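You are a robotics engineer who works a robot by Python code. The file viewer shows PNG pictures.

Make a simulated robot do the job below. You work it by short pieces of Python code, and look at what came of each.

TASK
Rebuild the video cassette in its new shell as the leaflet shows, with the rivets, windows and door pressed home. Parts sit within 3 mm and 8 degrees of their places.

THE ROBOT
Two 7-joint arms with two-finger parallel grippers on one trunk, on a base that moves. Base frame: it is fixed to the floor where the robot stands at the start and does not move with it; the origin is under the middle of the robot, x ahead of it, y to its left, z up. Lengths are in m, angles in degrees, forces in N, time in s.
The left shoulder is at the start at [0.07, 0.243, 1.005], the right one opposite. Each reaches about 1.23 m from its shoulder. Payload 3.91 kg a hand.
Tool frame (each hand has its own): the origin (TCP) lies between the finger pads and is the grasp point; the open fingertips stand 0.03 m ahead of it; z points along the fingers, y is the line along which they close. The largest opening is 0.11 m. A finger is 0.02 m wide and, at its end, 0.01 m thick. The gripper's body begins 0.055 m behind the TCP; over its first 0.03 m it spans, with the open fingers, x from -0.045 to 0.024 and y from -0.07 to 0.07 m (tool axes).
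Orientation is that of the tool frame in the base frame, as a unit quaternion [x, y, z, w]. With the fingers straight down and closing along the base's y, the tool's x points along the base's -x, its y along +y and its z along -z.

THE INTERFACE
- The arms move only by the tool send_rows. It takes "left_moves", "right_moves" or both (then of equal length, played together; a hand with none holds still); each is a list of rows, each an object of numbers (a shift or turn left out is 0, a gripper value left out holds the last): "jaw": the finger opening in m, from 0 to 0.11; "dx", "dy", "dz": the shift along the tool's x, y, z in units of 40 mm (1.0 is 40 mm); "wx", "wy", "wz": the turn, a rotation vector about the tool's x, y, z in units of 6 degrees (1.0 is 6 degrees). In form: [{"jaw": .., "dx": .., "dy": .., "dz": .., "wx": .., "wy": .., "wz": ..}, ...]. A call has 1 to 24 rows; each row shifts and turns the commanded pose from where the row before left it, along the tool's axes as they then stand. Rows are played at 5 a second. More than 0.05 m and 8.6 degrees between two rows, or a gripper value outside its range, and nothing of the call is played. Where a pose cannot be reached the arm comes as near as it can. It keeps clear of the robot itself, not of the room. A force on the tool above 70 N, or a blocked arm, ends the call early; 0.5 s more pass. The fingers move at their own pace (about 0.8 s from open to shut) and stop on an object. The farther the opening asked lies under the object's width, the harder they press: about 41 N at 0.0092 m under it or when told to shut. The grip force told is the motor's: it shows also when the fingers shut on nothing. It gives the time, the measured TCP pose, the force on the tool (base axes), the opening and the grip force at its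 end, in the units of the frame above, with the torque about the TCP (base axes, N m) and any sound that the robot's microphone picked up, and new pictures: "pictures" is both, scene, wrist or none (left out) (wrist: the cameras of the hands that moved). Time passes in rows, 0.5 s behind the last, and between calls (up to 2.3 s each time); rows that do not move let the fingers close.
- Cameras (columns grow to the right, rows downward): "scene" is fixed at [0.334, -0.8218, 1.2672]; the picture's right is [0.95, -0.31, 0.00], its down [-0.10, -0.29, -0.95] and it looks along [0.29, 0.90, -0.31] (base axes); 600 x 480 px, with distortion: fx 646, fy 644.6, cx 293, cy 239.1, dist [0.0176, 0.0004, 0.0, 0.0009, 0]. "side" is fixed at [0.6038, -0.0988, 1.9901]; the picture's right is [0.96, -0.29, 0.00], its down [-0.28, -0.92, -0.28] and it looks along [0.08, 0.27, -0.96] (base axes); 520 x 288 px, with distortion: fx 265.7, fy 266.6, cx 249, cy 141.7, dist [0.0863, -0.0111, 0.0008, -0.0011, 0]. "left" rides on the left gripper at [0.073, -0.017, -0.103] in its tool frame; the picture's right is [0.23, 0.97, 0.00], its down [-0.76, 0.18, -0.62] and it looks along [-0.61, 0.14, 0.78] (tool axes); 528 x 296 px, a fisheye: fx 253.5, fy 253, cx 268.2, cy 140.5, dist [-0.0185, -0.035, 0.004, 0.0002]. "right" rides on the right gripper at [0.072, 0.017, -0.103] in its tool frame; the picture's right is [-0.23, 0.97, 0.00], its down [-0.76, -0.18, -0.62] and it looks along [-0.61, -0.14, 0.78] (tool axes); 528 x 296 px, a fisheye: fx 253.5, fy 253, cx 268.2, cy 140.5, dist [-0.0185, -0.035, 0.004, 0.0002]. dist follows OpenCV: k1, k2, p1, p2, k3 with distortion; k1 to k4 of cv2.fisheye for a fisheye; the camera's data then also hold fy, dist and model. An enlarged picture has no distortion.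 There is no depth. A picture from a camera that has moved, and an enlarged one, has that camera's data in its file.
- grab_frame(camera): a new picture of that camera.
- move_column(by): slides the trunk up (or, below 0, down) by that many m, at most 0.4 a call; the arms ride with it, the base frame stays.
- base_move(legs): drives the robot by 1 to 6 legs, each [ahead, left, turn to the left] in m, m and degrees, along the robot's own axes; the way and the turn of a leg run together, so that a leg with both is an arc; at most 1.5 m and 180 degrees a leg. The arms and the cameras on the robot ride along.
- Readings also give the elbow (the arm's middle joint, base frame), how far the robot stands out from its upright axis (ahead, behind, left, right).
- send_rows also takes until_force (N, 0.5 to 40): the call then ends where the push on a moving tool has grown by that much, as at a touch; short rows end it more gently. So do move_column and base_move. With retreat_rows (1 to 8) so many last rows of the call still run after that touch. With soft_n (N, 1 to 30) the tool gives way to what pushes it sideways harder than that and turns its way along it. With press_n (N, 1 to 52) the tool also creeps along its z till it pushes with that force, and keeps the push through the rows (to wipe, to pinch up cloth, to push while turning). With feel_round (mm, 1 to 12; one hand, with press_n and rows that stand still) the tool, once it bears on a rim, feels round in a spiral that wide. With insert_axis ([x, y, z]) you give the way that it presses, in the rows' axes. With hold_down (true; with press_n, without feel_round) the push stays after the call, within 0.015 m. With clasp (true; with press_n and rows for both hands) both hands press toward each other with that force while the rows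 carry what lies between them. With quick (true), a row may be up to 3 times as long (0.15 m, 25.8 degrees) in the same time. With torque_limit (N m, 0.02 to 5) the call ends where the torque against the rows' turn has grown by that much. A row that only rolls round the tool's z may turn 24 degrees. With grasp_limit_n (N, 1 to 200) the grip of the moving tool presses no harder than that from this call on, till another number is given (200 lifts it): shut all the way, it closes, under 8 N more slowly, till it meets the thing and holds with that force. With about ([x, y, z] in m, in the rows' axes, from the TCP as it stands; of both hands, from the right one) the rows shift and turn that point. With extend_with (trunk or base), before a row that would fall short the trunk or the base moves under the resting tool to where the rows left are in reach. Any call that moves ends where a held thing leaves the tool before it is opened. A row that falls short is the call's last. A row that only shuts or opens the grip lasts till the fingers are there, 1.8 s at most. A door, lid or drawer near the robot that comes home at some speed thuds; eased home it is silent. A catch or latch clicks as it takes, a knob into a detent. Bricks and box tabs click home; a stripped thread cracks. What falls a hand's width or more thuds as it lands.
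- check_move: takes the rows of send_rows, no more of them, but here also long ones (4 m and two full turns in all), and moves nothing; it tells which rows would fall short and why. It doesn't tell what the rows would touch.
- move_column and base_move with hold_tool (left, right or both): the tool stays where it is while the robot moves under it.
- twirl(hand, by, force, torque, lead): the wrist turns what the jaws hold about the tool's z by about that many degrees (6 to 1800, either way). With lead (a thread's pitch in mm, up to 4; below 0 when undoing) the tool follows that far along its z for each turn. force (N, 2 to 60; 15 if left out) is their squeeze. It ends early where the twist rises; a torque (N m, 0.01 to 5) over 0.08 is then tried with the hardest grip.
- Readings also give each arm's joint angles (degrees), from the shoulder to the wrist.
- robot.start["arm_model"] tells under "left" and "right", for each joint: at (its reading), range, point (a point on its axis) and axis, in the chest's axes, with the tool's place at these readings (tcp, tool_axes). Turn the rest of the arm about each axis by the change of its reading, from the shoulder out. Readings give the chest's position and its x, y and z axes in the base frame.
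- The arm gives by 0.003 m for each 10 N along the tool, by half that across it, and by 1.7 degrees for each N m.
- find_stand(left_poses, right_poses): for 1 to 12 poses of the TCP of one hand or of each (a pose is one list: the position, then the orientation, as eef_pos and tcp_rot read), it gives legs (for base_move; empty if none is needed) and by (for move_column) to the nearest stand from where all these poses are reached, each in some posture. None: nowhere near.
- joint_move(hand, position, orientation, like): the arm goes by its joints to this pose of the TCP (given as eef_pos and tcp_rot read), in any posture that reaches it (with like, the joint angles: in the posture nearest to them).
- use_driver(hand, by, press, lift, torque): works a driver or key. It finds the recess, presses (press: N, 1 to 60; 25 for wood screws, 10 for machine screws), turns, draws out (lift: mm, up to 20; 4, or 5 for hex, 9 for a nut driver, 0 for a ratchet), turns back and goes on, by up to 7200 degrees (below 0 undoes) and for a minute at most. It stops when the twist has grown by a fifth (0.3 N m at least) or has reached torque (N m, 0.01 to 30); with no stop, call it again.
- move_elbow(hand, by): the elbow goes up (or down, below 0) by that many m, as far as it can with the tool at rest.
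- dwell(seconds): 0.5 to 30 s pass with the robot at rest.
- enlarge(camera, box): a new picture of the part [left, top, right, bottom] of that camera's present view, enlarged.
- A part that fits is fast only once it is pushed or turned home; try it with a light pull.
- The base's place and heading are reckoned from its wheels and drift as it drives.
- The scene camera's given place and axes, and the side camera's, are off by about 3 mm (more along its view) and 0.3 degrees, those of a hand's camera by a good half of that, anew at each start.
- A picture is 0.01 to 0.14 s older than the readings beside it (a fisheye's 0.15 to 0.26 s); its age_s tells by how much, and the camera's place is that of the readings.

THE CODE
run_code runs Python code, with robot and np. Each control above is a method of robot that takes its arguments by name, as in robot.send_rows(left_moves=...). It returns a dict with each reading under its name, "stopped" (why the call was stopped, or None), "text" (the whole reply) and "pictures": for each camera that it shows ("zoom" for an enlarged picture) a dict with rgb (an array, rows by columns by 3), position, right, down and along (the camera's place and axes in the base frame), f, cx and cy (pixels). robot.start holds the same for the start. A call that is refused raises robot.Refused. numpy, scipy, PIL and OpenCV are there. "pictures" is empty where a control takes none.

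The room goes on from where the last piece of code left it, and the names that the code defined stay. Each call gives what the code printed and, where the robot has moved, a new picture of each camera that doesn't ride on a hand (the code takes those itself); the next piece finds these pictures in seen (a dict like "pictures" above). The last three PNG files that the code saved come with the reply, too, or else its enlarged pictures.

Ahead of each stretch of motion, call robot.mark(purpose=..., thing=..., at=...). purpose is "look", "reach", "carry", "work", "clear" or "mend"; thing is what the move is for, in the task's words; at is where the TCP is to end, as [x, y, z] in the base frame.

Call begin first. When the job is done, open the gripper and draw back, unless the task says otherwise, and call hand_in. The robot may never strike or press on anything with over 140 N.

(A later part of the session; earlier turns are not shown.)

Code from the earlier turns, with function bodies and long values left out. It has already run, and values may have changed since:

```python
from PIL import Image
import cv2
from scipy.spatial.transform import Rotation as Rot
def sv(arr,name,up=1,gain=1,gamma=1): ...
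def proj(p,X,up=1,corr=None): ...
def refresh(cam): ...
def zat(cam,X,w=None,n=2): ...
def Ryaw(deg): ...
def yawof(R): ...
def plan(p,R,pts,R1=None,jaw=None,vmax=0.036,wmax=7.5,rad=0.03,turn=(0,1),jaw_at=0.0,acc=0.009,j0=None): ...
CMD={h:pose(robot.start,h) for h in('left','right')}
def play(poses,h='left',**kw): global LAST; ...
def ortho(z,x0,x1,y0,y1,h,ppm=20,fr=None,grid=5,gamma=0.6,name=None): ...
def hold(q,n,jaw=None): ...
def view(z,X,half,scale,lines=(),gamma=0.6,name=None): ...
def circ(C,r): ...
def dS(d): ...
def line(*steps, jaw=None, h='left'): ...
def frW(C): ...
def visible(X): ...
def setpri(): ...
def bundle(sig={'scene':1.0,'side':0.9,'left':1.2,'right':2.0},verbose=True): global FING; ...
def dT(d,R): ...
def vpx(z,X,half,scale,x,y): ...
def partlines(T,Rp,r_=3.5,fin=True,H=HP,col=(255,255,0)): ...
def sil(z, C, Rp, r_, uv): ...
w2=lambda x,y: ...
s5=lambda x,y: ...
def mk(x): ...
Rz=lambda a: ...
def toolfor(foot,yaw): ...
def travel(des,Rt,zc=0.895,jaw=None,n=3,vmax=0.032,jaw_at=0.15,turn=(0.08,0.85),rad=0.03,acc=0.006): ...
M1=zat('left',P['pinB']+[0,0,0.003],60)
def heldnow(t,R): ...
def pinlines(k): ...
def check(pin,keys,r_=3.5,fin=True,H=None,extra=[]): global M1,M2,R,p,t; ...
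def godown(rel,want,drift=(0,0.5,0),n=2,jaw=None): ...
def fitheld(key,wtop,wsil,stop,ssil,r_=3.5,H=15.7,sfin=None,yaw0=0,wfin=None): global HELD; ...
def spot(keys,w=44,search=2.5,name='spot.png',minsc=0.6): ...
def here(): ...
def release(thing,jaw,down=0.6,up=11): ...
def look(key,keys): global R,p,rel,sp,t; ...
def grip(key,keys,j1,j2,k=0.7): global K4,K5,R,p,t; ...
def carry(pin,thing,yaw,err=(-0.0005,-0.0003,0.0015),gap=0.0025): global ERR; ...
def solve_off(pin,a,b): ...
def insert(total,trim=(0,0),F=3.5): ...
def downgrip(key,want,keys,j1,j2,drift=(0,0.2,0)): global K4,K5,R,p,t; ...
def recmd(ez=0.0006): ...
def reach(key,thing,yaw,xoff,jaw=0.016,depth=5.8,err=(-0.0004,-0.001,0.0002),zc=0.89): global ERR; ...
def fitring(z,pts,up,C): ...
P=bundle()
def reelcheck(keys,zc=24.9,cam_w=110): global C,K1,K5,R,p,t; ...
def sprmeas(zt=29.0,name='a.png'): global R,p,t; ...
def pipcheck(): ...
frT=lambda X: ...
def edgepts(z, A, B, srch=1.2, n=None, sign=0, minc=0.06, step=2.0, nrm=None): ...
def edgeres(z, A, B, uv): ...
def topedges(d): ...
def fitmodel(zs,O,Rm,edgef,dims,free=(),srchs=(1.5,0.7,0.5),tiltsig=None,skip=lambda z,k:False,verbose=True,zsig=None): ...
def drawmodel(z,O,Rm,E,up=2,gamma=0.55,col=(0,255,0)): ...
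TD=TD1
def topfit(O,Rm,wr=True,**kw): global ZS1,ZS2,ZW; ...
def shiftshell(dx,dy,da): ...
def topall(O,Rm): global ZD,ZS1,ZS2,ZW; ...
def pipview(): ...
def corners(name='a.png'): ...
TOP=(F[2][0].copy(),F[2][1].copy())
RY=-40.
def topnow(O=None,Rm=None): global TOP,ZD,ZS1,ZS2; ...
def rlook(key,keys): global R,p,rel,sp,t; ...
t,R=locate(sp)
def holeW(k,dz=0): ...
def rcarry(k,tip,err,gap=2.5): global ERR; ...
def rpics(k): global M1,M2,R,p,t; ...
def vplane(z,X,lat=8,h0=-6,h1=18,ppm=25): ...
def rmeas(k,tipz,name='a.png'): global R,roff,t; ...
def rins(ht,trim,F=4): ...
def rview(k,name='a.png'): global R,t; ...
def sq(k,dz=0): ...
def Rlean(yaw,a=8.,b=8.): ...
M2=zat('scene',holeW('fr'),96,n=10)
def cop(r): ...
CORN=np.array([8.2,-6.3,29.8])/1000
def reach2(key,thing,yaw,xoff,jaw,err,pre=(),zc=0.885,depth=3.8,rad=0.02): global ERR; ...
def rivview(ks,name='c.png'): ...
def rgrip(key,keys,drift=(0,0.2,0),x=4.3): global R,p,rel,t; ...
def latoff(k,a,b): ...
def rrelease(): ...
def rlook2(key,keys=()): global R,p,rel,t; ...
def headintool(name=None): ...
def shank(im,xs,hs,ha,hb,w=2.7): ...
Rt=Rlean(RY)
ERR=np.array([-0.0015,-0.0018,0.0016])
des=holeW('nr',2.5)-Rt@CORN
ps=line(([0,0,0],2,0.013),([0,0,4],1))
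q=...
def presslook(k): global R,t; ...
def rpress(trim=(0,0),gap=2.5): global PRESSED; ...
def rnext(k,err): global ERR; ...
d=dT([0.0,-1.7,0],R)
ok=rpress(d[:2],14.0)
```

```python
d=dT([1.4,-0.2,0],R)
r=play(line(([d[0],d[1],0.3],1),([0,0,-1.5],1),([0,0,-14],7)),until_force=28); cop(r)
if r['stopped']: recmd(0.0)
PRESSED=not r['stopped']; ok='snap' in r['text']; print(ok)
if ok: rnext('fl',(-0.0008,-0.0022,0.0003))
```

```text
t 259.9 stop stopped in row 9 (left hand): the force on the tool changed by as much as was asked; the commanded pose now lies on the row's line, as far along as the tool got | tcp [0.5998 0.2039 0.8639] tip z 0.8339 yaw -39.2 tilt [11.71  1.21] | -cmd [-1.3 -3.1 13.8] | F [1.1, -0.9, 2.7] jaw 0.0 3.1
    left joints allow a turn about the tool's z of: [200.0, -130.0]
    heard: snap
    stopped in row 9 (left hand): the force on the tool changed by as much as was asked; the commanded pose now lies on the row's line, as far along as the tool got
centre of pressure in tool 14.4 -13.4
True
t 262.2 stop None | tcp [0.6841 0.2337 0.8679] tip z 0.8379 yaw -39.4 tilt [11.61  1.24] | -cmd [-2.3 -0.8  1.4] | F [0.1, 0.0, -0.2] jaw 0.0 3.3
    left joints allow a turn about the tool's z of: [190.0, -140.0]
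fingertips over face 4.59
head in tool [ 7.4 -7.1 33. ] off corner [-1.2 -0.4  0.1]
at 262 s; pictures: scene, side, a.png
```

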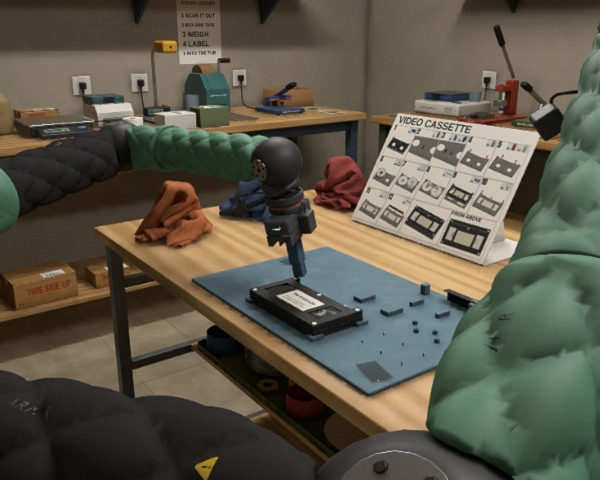

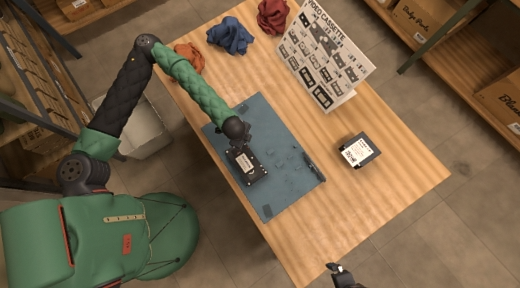

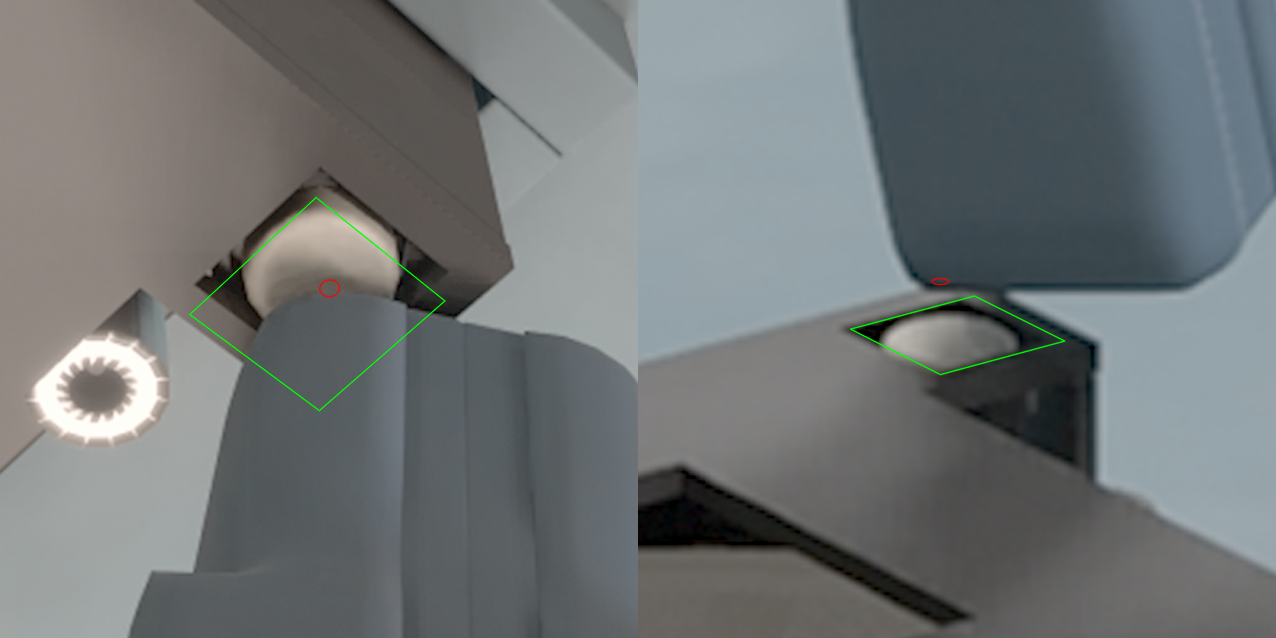

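```python
d=dT([0.5,-0.3,0],R)
r=play(line(([d[0],d[1],-3.0],1),([0,0,-14.5],7)),until_force=28); cop(r)
if r['stopped']: recmd(0.001)
PRESSED=not r['stopped']; ok='snap' in r['text']; print(ok)
refresh('scene'); refresh('side')
W2=sum(P['win2'+c_] for c_ in 'abcd')/4; W1=sum(P['win1'+c_] for c_ in 'abcd')/4; print(W1,W2)
a=zat('scene',W2,96,n=10); b=zat('scene',W1,96,n=10)
Image.fromarray(np.hstack([view(a,W2,130,2.7,gamma=0.7),view(b,W1,156,2.25,gamma=0.7)])).save('a.png')
a=zat('side',W2,84,n=10); b=zat('side',W1,84,n=10)
Image.fromarray(np.hstack([view(a,W2,60,5,gamma=0.7),view(b,W1,60,5,gamma=0.7)])).save('b.png')
```

```text
t 264.5 stop stopped in row 8 (left hand): the force on the tool changed by as much as was asked; the commanded pose now lies on the row's line, as far along as the tool got | tcp [0.6864 0.2322 0.8636] tip z 0.8336 yaw -39.3 tilt [11.85  1.27] | -cmd [ 0.6 -2.4 14.6] | F [0.2, -0.8, 4.2] jaw 0.0 2.4
    left joints allow a turn about the tool's z of: [190.0, -140.0]
    heard: snap
    stopped in row 8 (left hand): the force on the tool changed by as much as was asked; the commanded pose now lies on the row's line, as far along as the tool got
centre of pressure in tool 10.5 4.2
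True
[ 0.6924 -0.0874  0.8105] [0.7273 0.3913 0.8107]
at 264 s; pictures: scene, side, a.png, b.png
```

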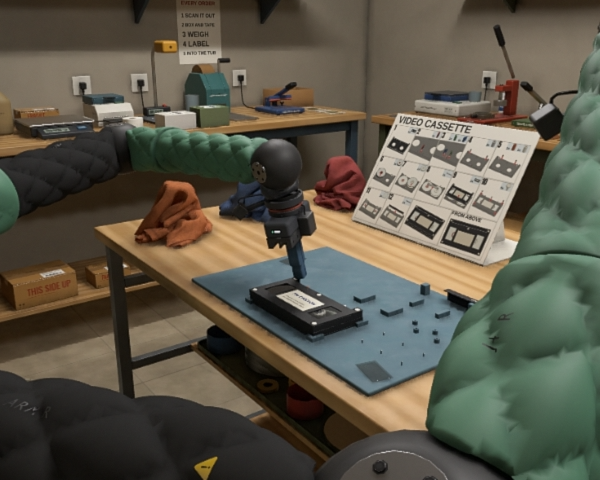

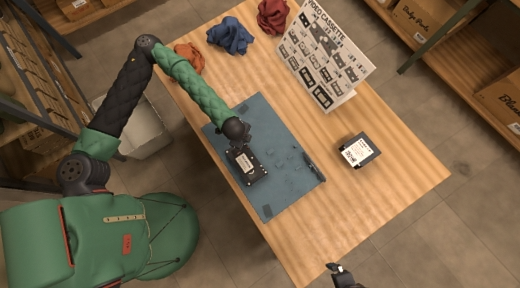

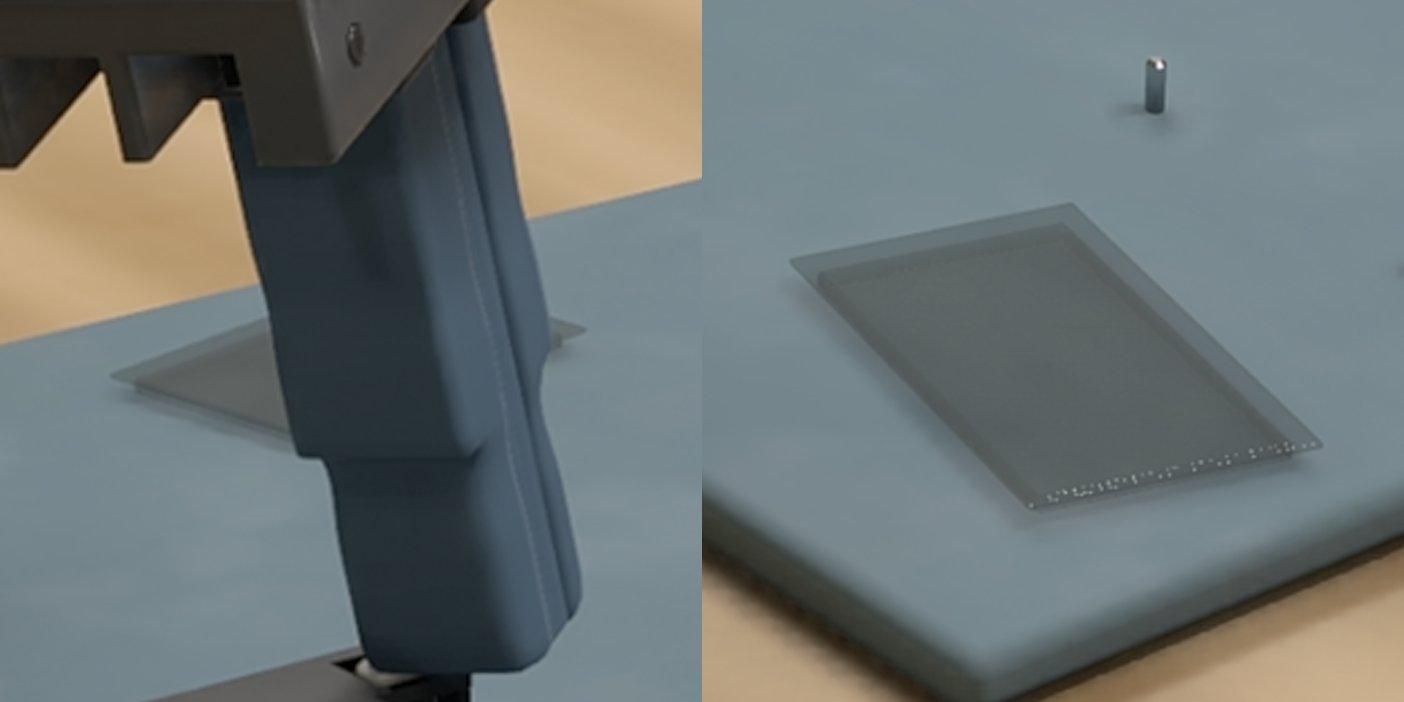

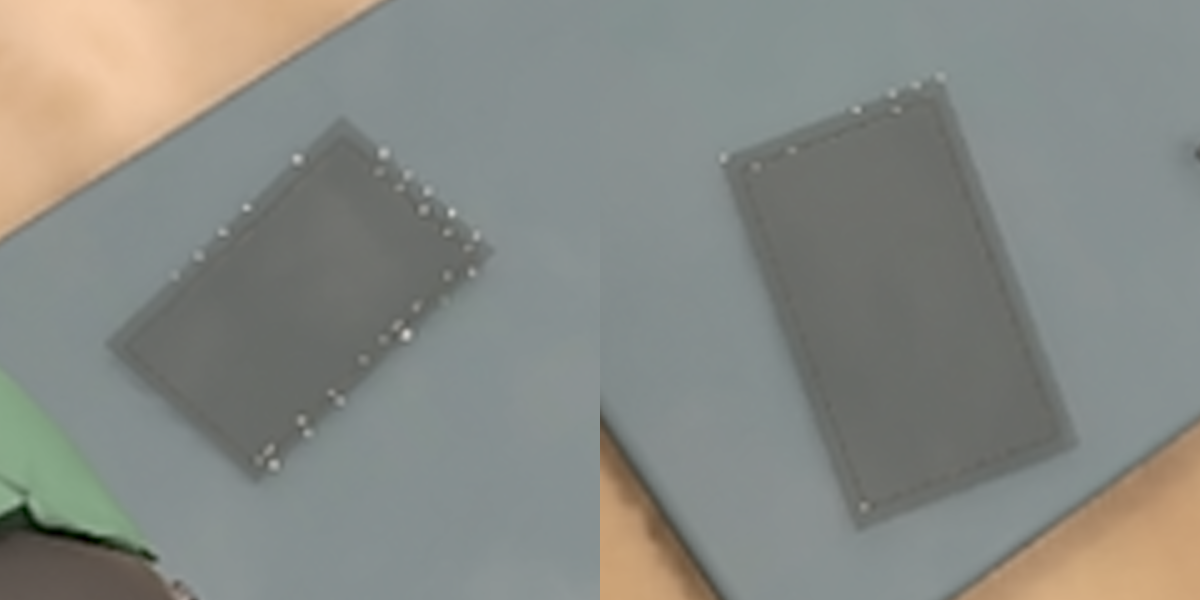

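```python
e_=P['win2d']+P['win2c']-P['win2a']-P['win2b']; wy2=np.degrees(np.arctan2(e_[1],e_[0])); print(wy2)
ERR=np.array([-0.0008,-0.0015,0.001])
des=np.r_[W2[:2],0.808+0.0298+0.007]; e=des-ERR
robot.mark(purpose='reach',thing='window',at=list(des-[0,0,0.006]))
ps=line(([0,0,3],1)); c0=ps[-1][0]
q=plan(c0,ps[-1][1],[[c0[0],c0[1],0.882],[e[0],e[1],0.882],e],Ryaw(wy2-90),jaw=0.063,jaw_at=0.1,vmax=0.03,acc=0.006,rad=0.018,turn=(0.08,0.85))
r=play(ps+q+hold(q[-1],3))
p,t,R=here(); sv(p['rgb'],'b.png',2,gamma=0.6)
refresh('scene');refresh('side'); topnow(); rivview(['nl','fl','m','nr','fr'])
z=zat('left',W2,130,n=4); sv(z['rgb'],'a.png',2,gamma=0.7)
```

```text
29.527642243153657
t 267.8 stop None | tcp [0.726  0.3909 0.8447] tip z 0.8147 yaw -60.4 tilt [ 0.26 -0.02] | -cmd [-2.1 -1.9  0.9] | F [0.7, 0.3, 0.1] jaw 0.0624 0.1
    left joints allow a turn about the tool's z of: [150.0, -180.0]
n 1373 med px 0.1 bad []
top S [-0.34 -0.52 22.06] rot [0.01 0.   0.06]
at 268 s; pictures: scene, side, b.png, c.png, a.png
```

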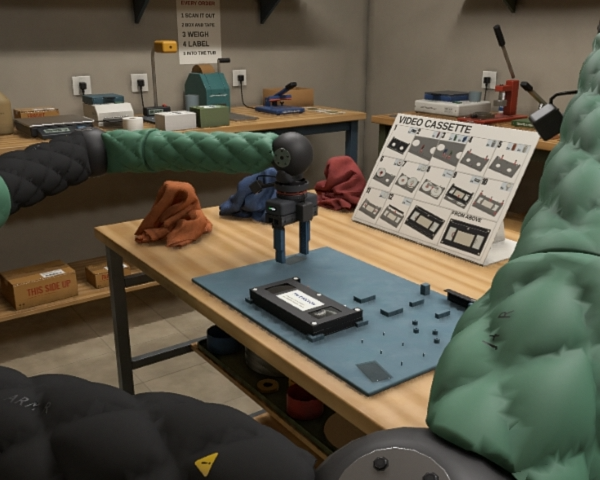

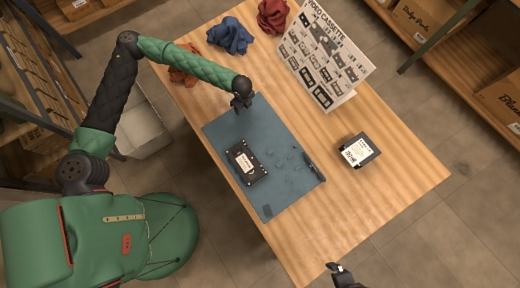

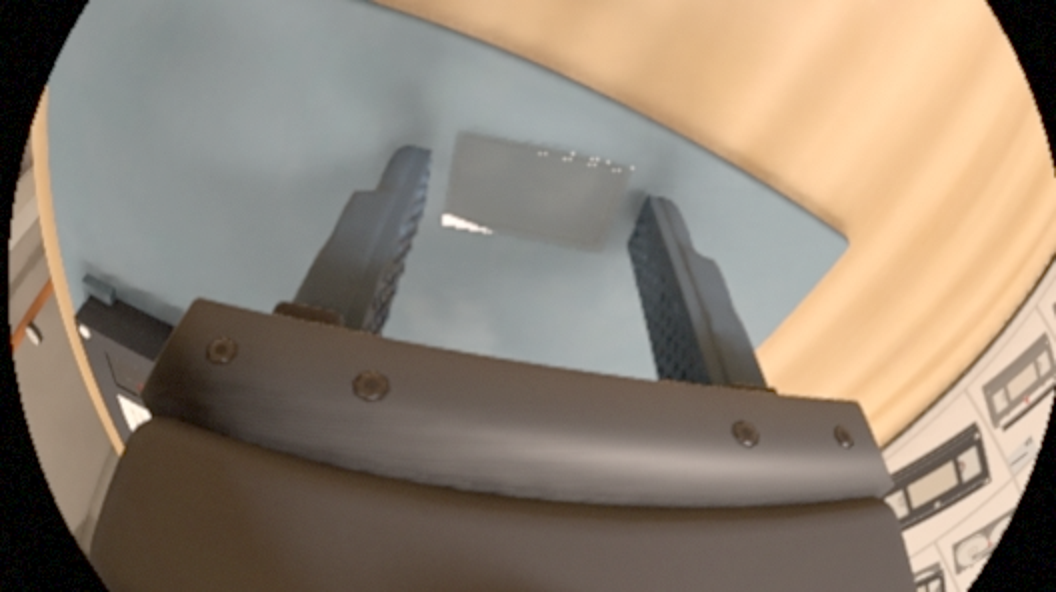

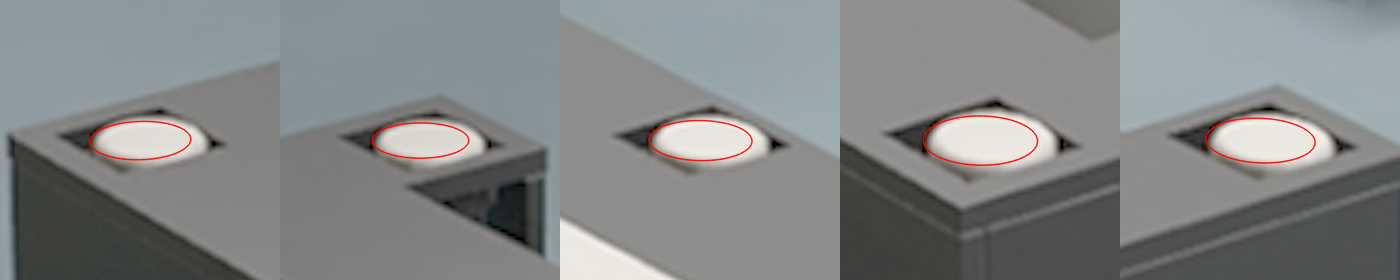

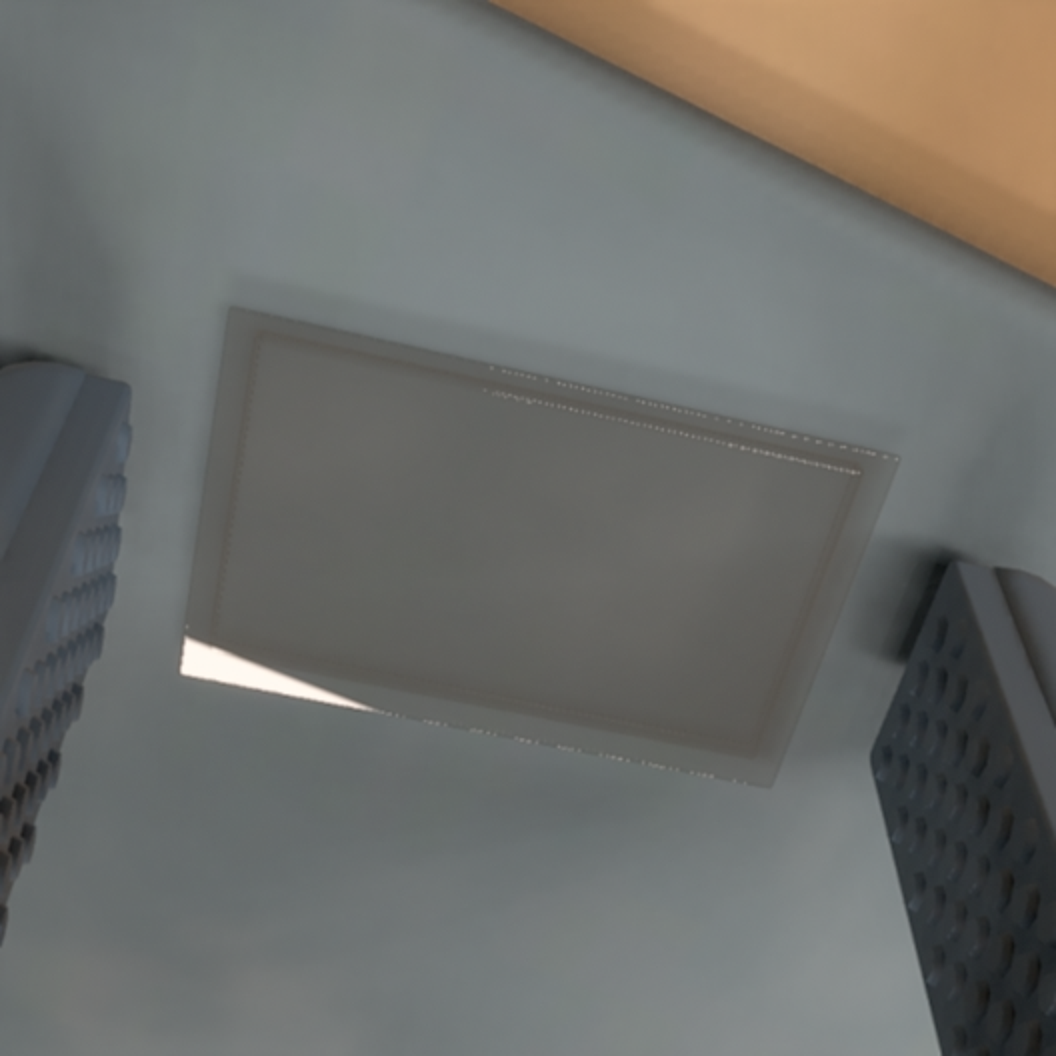

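```python
WD=dict(a=16.5,b=26.5,pa=14.5,pb=24.5,th=0.6)
def winedges(d,plug=False):
    E={}
    def seg(k,a,b,nr,z=0): E[k]=(np.array([*a,z],float),np.array([*b,z],float),np.array([*nr,0.]),0)
    a,b=d['a'],d['b']
    seg('l',(-a,-b+1.5),(-a,b-1.5),(-1,0),-0.3); seg('r',(a,-b+1.5),(a,b-1.5),(1,0),-0.1); seg('n',(-a+1.5,-b),(a-1.5,-b),(0,-1),-0.2); seg('f',(-a+1.5,b),(a-1.5,b),(0,1),-0.1)
    return E
_ep=edgepts
def edgepts(z,A,B,srch=1.2,n=None,sign=0,minc=None,step=2.0,nrm=None): return _ep(z,A,B,srch,n,sign,MINC[0],step,nrm)
MINC=[0.015]
ZWn=zat('left',W2,120,n=6); ZSn=zat('scene',W2,96,n=10); ZDn=zat('side',W2,84,n=10)
Ow,Rw,WD1=fitmodel([ZWn],W2,Rz(wy2-90),winedges,WD,free=['a','b'],srchs=(1.5,0.8,0.5),tiltsig=0.05,zsig=0.05)
print(Ow,yawof(Rw@np.diag([-1,1,-1.])),WD1,'in tool',(R.T@(Ow-t)*1000).round(2),'yaw',yawof(R))
frWn=lambda X:Ow+np.array(X,float)@Rw.T/1000
a=ortho(ZWn,-22,22,-32,32,0,ppm=14,fr=frWn,grid=5,gamma=1); a=np.clip((a.astype(float)-50)*3,0,255).astype(np.uint8)
b=drawmodel(ZSn,Ow,Rw,winedges(WD1),up=2,gamma=0.7)
Image.fromarray(a).save('a.png'); Image.fromarray(b).save('b.png')
```

```text
n 76 med px 0.1 bad []
[0.7271 0.3907 0.8107] -60.56200062893676 {'a': np.float64(16.34081770444054), 'b': np.float64(26.303847228016927), 'pa': 14.5, 'pb': 24.5, 'th': 0.6} in tool [-0.63 -0.15 33.72] yaw -60.40517776195324
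at 268 s; pictures: a.png, b.png
```

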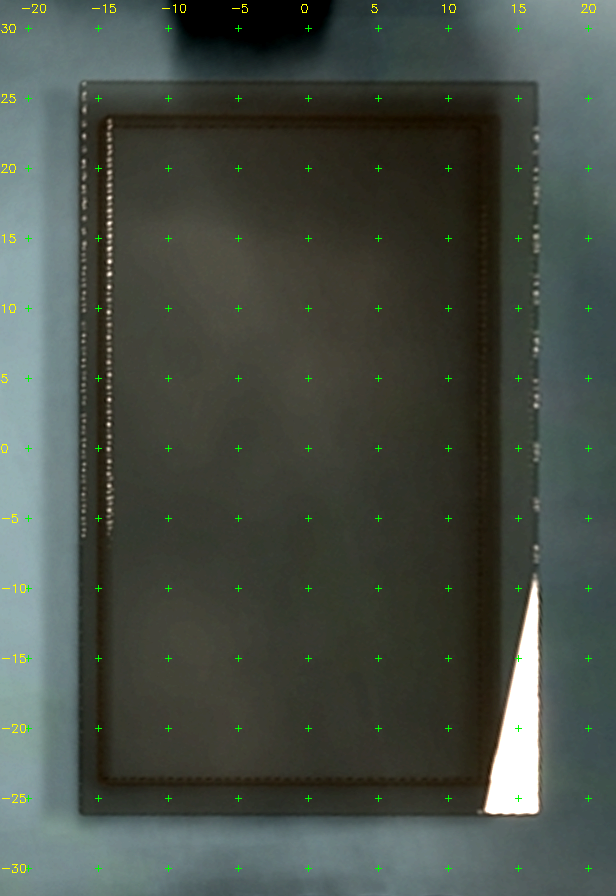

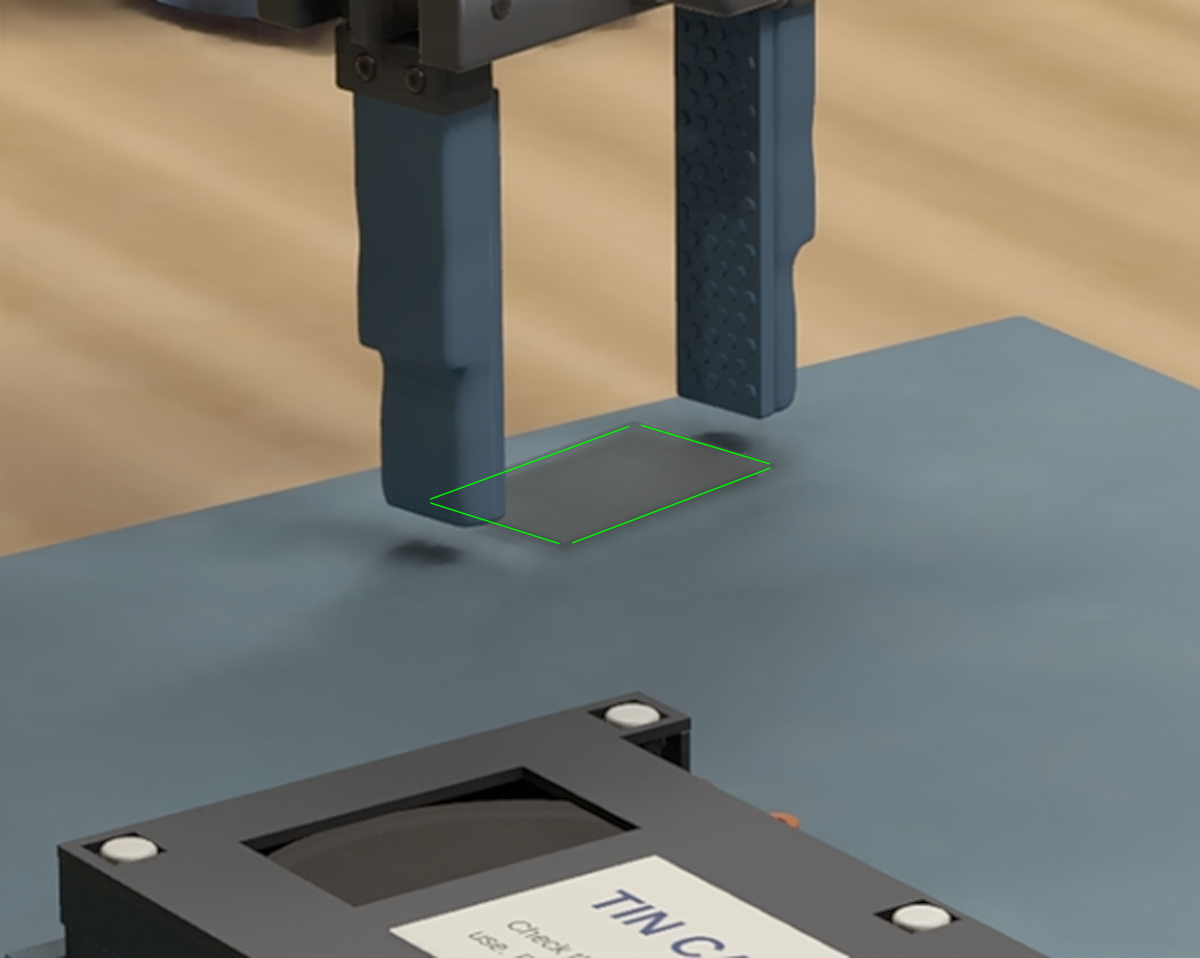

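```python
WD=dict(WD1)
d=dT([-0.3,-0.1,0],R); d[2]=0
r=play(line((d+[0,0,-2.5],1),([0,0,-2.6],2,0.058),([0,0,-1.2],2),([0,0,0],2)),until_force=2.5,grasp_limit_n=10)
if r['stopped']: recmd(0.001)
def winfit(O,Rm,**kw):
    global ZWn
    ZWn=zat('left',O,120,n=6); O,Rm,_=fitmodel([ZWn],O,Rm,winedges,WD,srchs=(2.0,1.0,0.5),**kw)
    print('window',O,'in tool',(R.T@(O-t)*1000).round(2),'rot in tool',np.degrees(Rot.from_matrix(np.diag([-1,1,-1.])@R.T@Rm).as_rotvec()).round(2)); return O,Rm
p,t,R=here(); Ow2,Rw2=winfit(Ow,Rw,tiltsig=0.1)
ZSn=zat('scene',W2,96,n=10); view(ZSn,W2,140,4,gamma=0.6,name='b.png'); sv(ZWn['rgb'],'a.png',1.6,gamma=0.7)
```

```text
t 269.3 stop None | tcp [0.7259 0.3914 0.839 ] tip z 0.8090 yaw -60.4 tilt [0.33 0.34] | -cmd [-2.2 -1.1  1.5] | F [0.2, 0.1, 0.2] jaw 0.0594 0.0
    left joints allow a turn about the tool's z of: [150.0, -180.0]
n 74 med px 0.09 bad []
window [0.7275 0.3919 0.8116] in tool [ 0.18  0.73 27.43] rot in tool [-0.48 -0.15 -0.1 ]
at 269 s; pictures: scene, side, b.png, a.png
```

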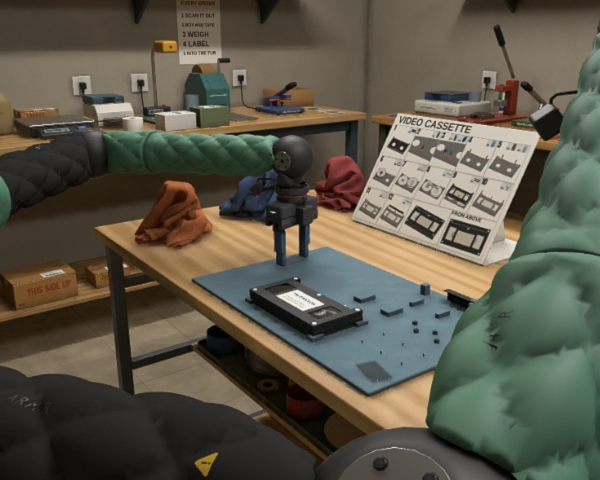

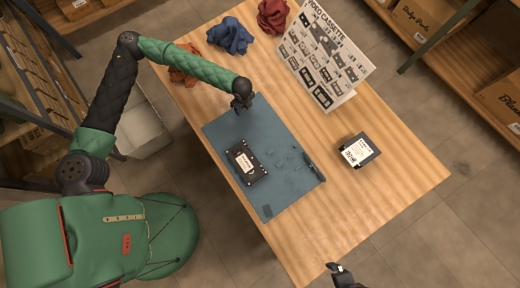

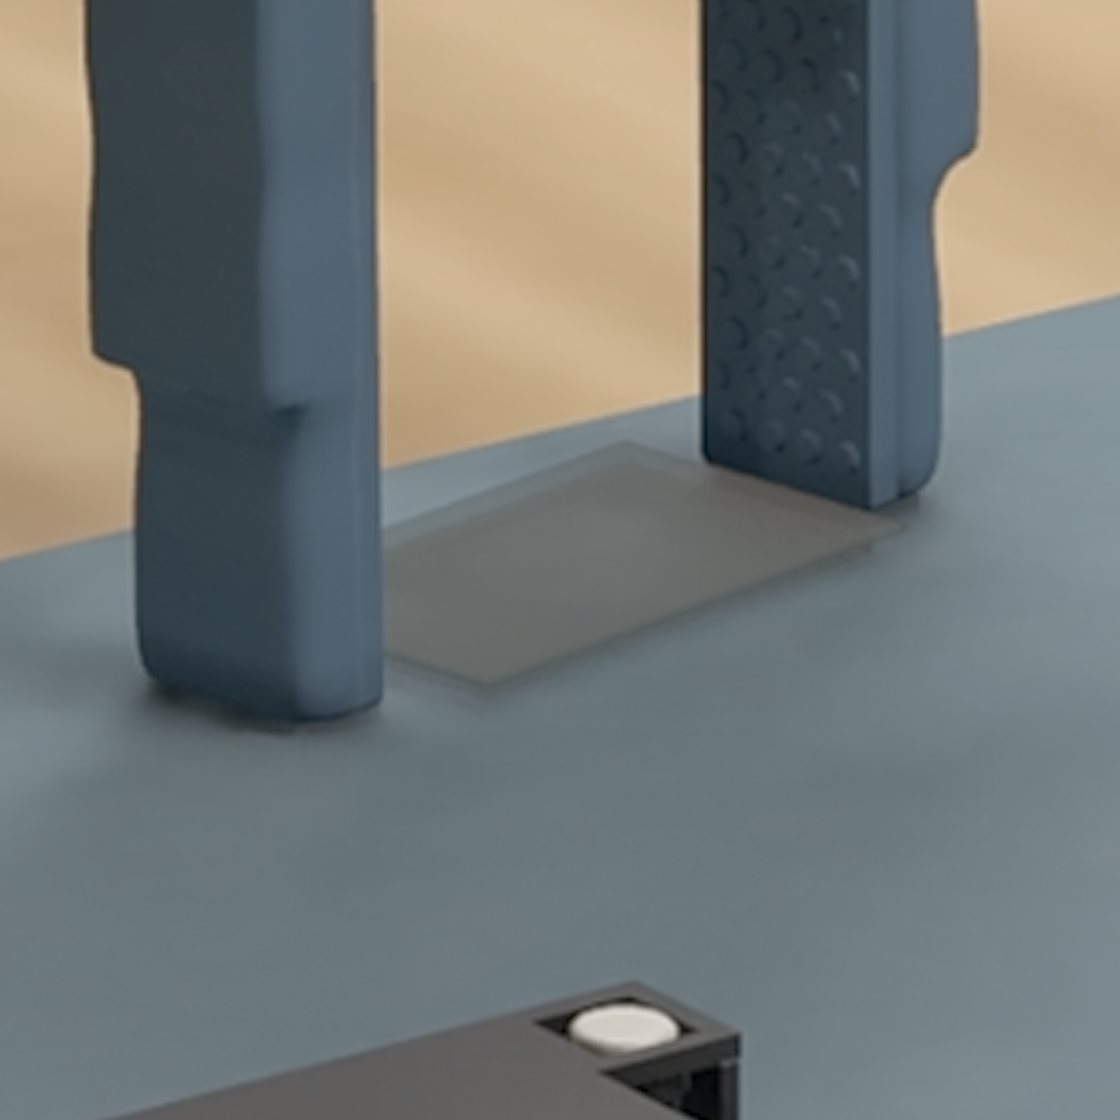

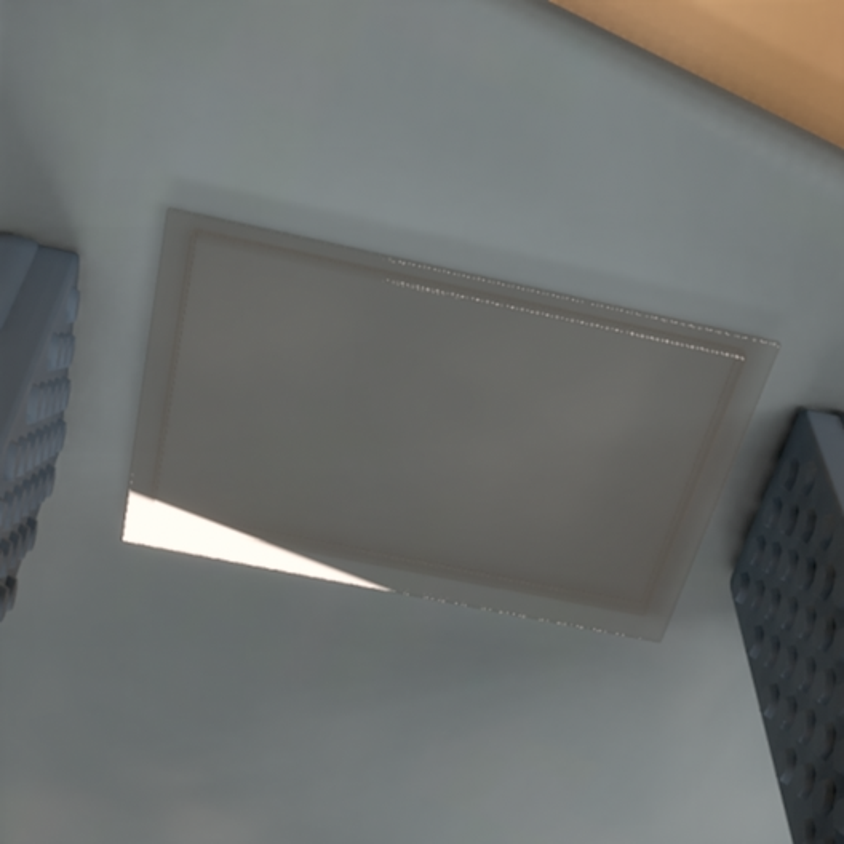

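```python
r=play(line(([0,0,0],2,0.04)),grasp_limit_n=10)
p,t,R=here(); Ow2,Rw2=winfit(t+R@np.array([0.2,0,27.5])/1000,Rw2)
ZSn=zat('scene',W2,96,n=10); view(ZSn,W2,140,3,gamma=0.6,name='b.png'); sv(ZWn['rgb'],'a.png',1.6,gamma=0.7)
```

```text
t 270.5 stop None | tcp [0.7258 0.3917 0.8388] tip z 0.8088 yaw -60.4 tilt [0.17 0.3 ] | -cmd [-2.3 -0.8  1.3] | F [-0.4, -0.4, 0.6] jaw 0.0524 7.6
    left joints allow a turn about the tool's z of: [150.0, -180.0]
n 74 med px 0.21 bad []
window [0.7261 0.3914 0.8119] in tool [-0.05 -0.19 27.43] rot in tool [-0.53 -0.37  0.03]
at 271 s; pictures: scene, side, b.png, a.png
```

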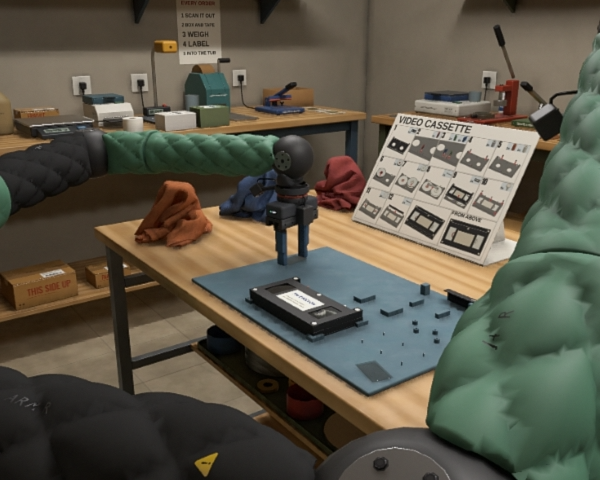

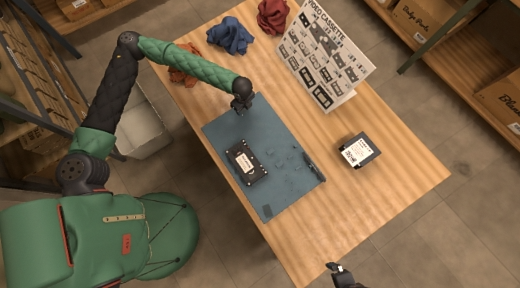

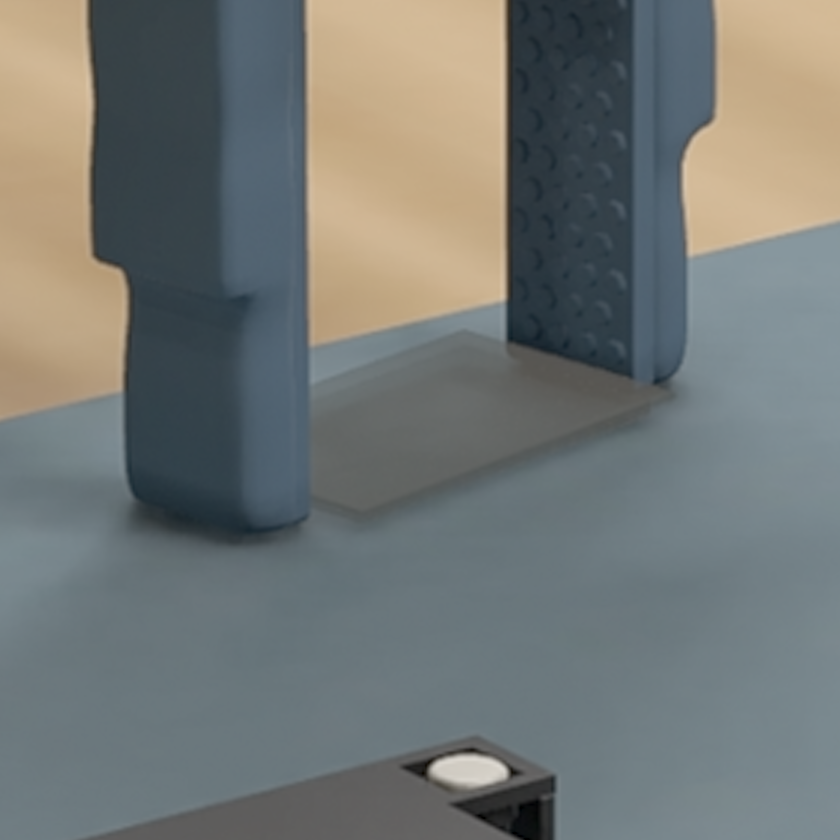

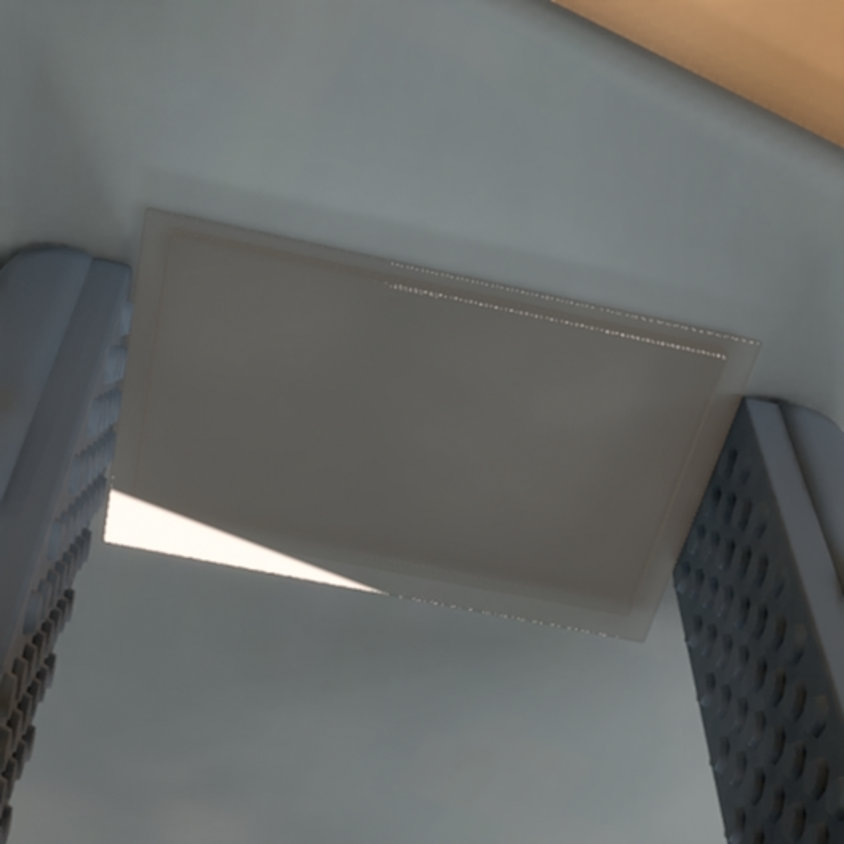

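```python
WD.update(a=16.45,b=26.45)
def openW(s,dz=0): return TOP[0]+TOP[1]@np.array([s*64.05,-4.9,dz])/1000
def wcarry(s,xy,err,gap=4.0):
    global ERR
    ERR=np.array(err); Rt=TOP[1]@np.diag([-1.,1,-1]); Rt=Ryaw(yawof(Rt)); des=openW(s,gap)-Rt@np.array([xy[0],xy[1],29.8])/1000
    robot.mark(purpose='carry',thing='window',at=list(des-[0,0,gap/1000]))
    return travel(des,Rt,zc=0.885,rad=0.018,vmax=0.028,acc=0.005)
def wcheck(s):
    global p,t,R,Ow2,Rw2,woff,ZT
    p,t,R=here(); Ow2,Rw2=winfit(t+R@np.array([-0.3,0,28.0])/1000,R@np.diag([-1.,1,-1]),tiltsig=0.3)
    fr=lambda X:TOP[0]+TOP[1]@np.array(X,float)/1000
    ZT=[zat('left',fr([s*64+a,b,0]),w) for a,b,w in ((0,-5,130),(25,-25,90),(25,20,90),(-20,-40,90),(-20,35,90),(55,-5,110))]
    MINC[0]=0.04; nm='L' if s<0 else 'R'
    Ot,Rt_,_=fitmodel(ZT,*TOP,topedges,TD,srchs=(2,1,0.5),tiltsig=0.15,skip=lambda z,k:k in('wi'+nm,'wo'+nm,'wn'+nm,'wf'+nm) or k.startswith('q')); MINC[0]=0.015
    w=Rt_.T@(Ow2-Ot)*1000-[s*64.05,-4.9,0]; woff=w
    print('top by wrist - by scene',((Ot-TOP[0])*1000).round(2),'| window - opening',w.round(2),'rot',np.degrees(Rot.from_matrix(Rt_.T@Rw2).as_rotvec()).round(2),'fingertips over face',round((Rt_.T@(t+R[:,2]*0.0298-Ot))[2]*1000,2))
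    im=drawmodel(ZT[0],Ot,Rt_,topedges(TD),up=1.4,gamma=0.55); z=dict(ZT[0]); 
    for k,(a,b,_,_) in winedges(WD).items(): cv2.polylines(im,[np.round(proj(z,np.array([Ow2+Rw2@a/1000,Ow2+Rw2@b/1000]),1.4)*16).astype(np.int32)],False,(255,255,0),1,cv2.LINE_AA,4)
    refresh('scene'); zs=zat('scene',openW(s),96,n=6); b=view(zs,openW(s),150,im.shape[0]/300,gamma=0.5)
    Image.fromarray(np.hstack([im,cv2.resize(b,im.shape[:2])])).save('a.png')
r=wcarry(-1,(-0.3,0),(-0.0012,-0.0012,0.0008))
wcheck(-1)
```

```text
t 274.2 stop None | tcp [0.6396 0.1984 0.8651] tip z 0.8351 yaw -72.4 tilt [0.39 0.14] | -cmd [-1.9 -0.5 -0.9] | F [0.0, 0.2, -0.1] jaw 0.0524 7.2
    left joints allow a turn about the tool's z of: [170.0, -170.0]
n 72 med px 0.54 bad []
window [0.6405 0.1973 0.837 ] in tool [-0.51 -0.18 28.03] rot in tool [-0.39 -0.56 -0.47]
n 302 med px 0.4 bad []
top by wrist - by scene [ 0.02  0.52 -1.01] | window - opening [ 0.55 -0.07  4.5 ] rot [-0.11 -0.97 -0.62] fingertips over face 2.73
at 274 s; pictures: scene, side, a.png
```

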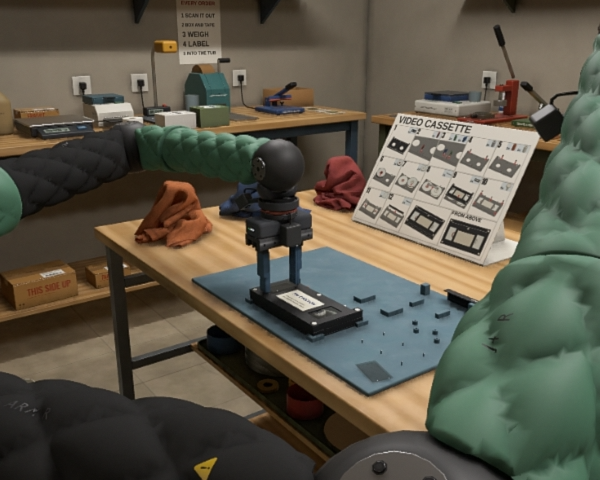

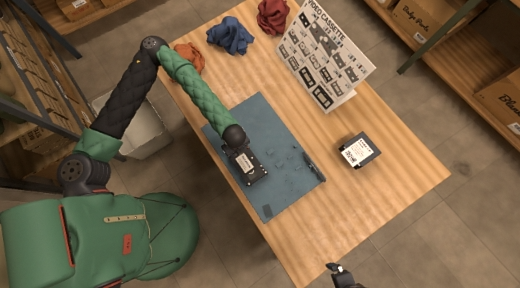

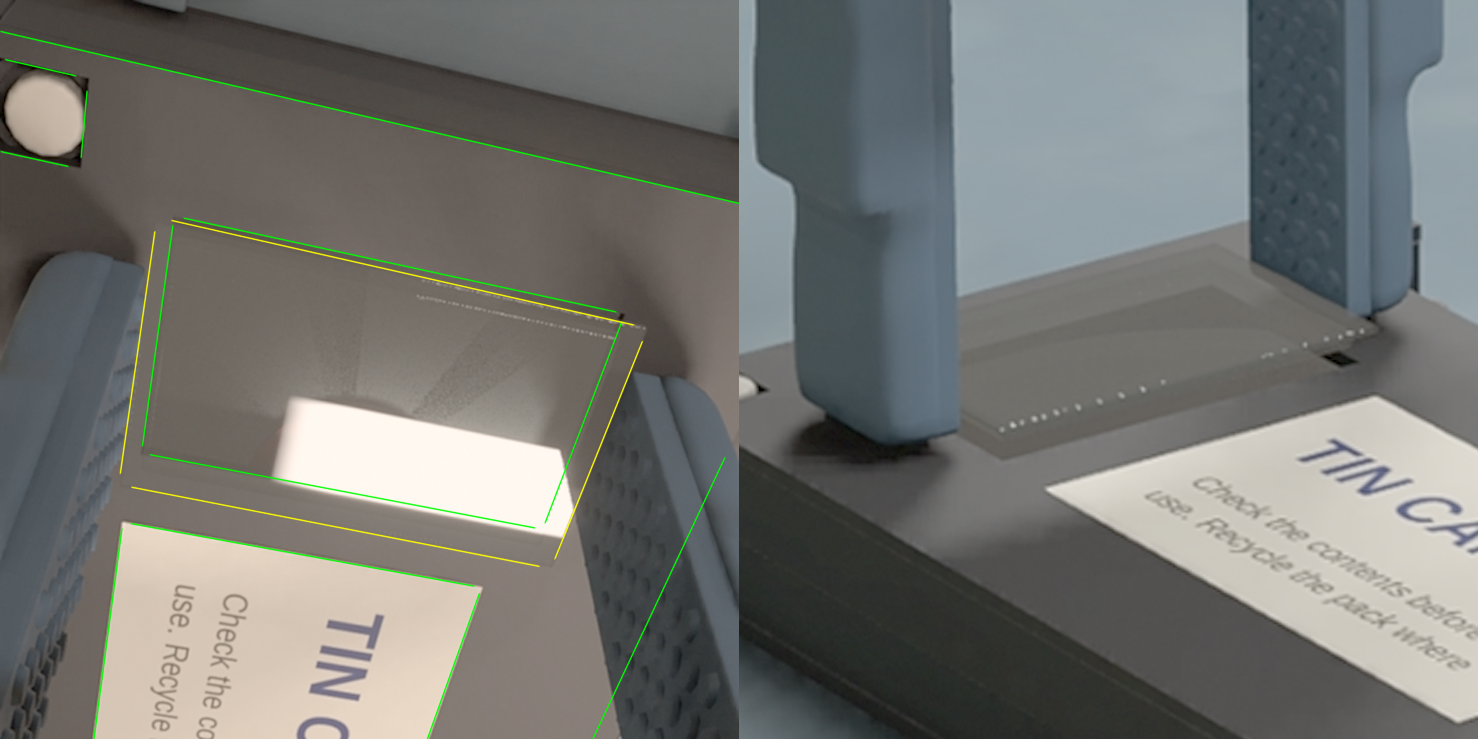

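```python
r=play(line(([-0.4,0,-1.0],1),([0,0,-2.4],3),([0,0,0],2)),until_force=3)
if r['stopped']: recmd(0.0)
wcheck(-1)
```

```text
t 275.7 stop stopped in row 5 (left hand): the force on the tool changed by as much as was asked; the commanded pose now lies on the row's line, as far along as the tool got | tcp [0.6413 0.197  0.8629] tip z 0.8329 yaw -72.4 tilt [0.39 0.14] | -cmd [-0.1 -2.3  0.3] | F [-0.1, -0.1, 0.6] jaw 0.0524 7.9
    left joints allow a turn about the tool's z of: [170.0, -170.0]
    stopped in row 5 (left hand): the force on the tool changed by as much as was asked; the commanded pose now lies on the row's line, as far along as the tool got
n 75 med px 0.19 bad []
window [0.6417 0.1961 0.8353] in tool [-0.69 -0.2  27.99] rot in tool [-0.2   0.16  0.24]
n 291 med px 0.34 bad []
top by wrist - by scene [ 2.1  -0.84 -0.75] | window - opening [ 0.11 -0.8   2.55] rot [ 0.05 -0.25  0.07] fingertips over face 0.73
at 276 s; pictures: scene, side, a.png
```

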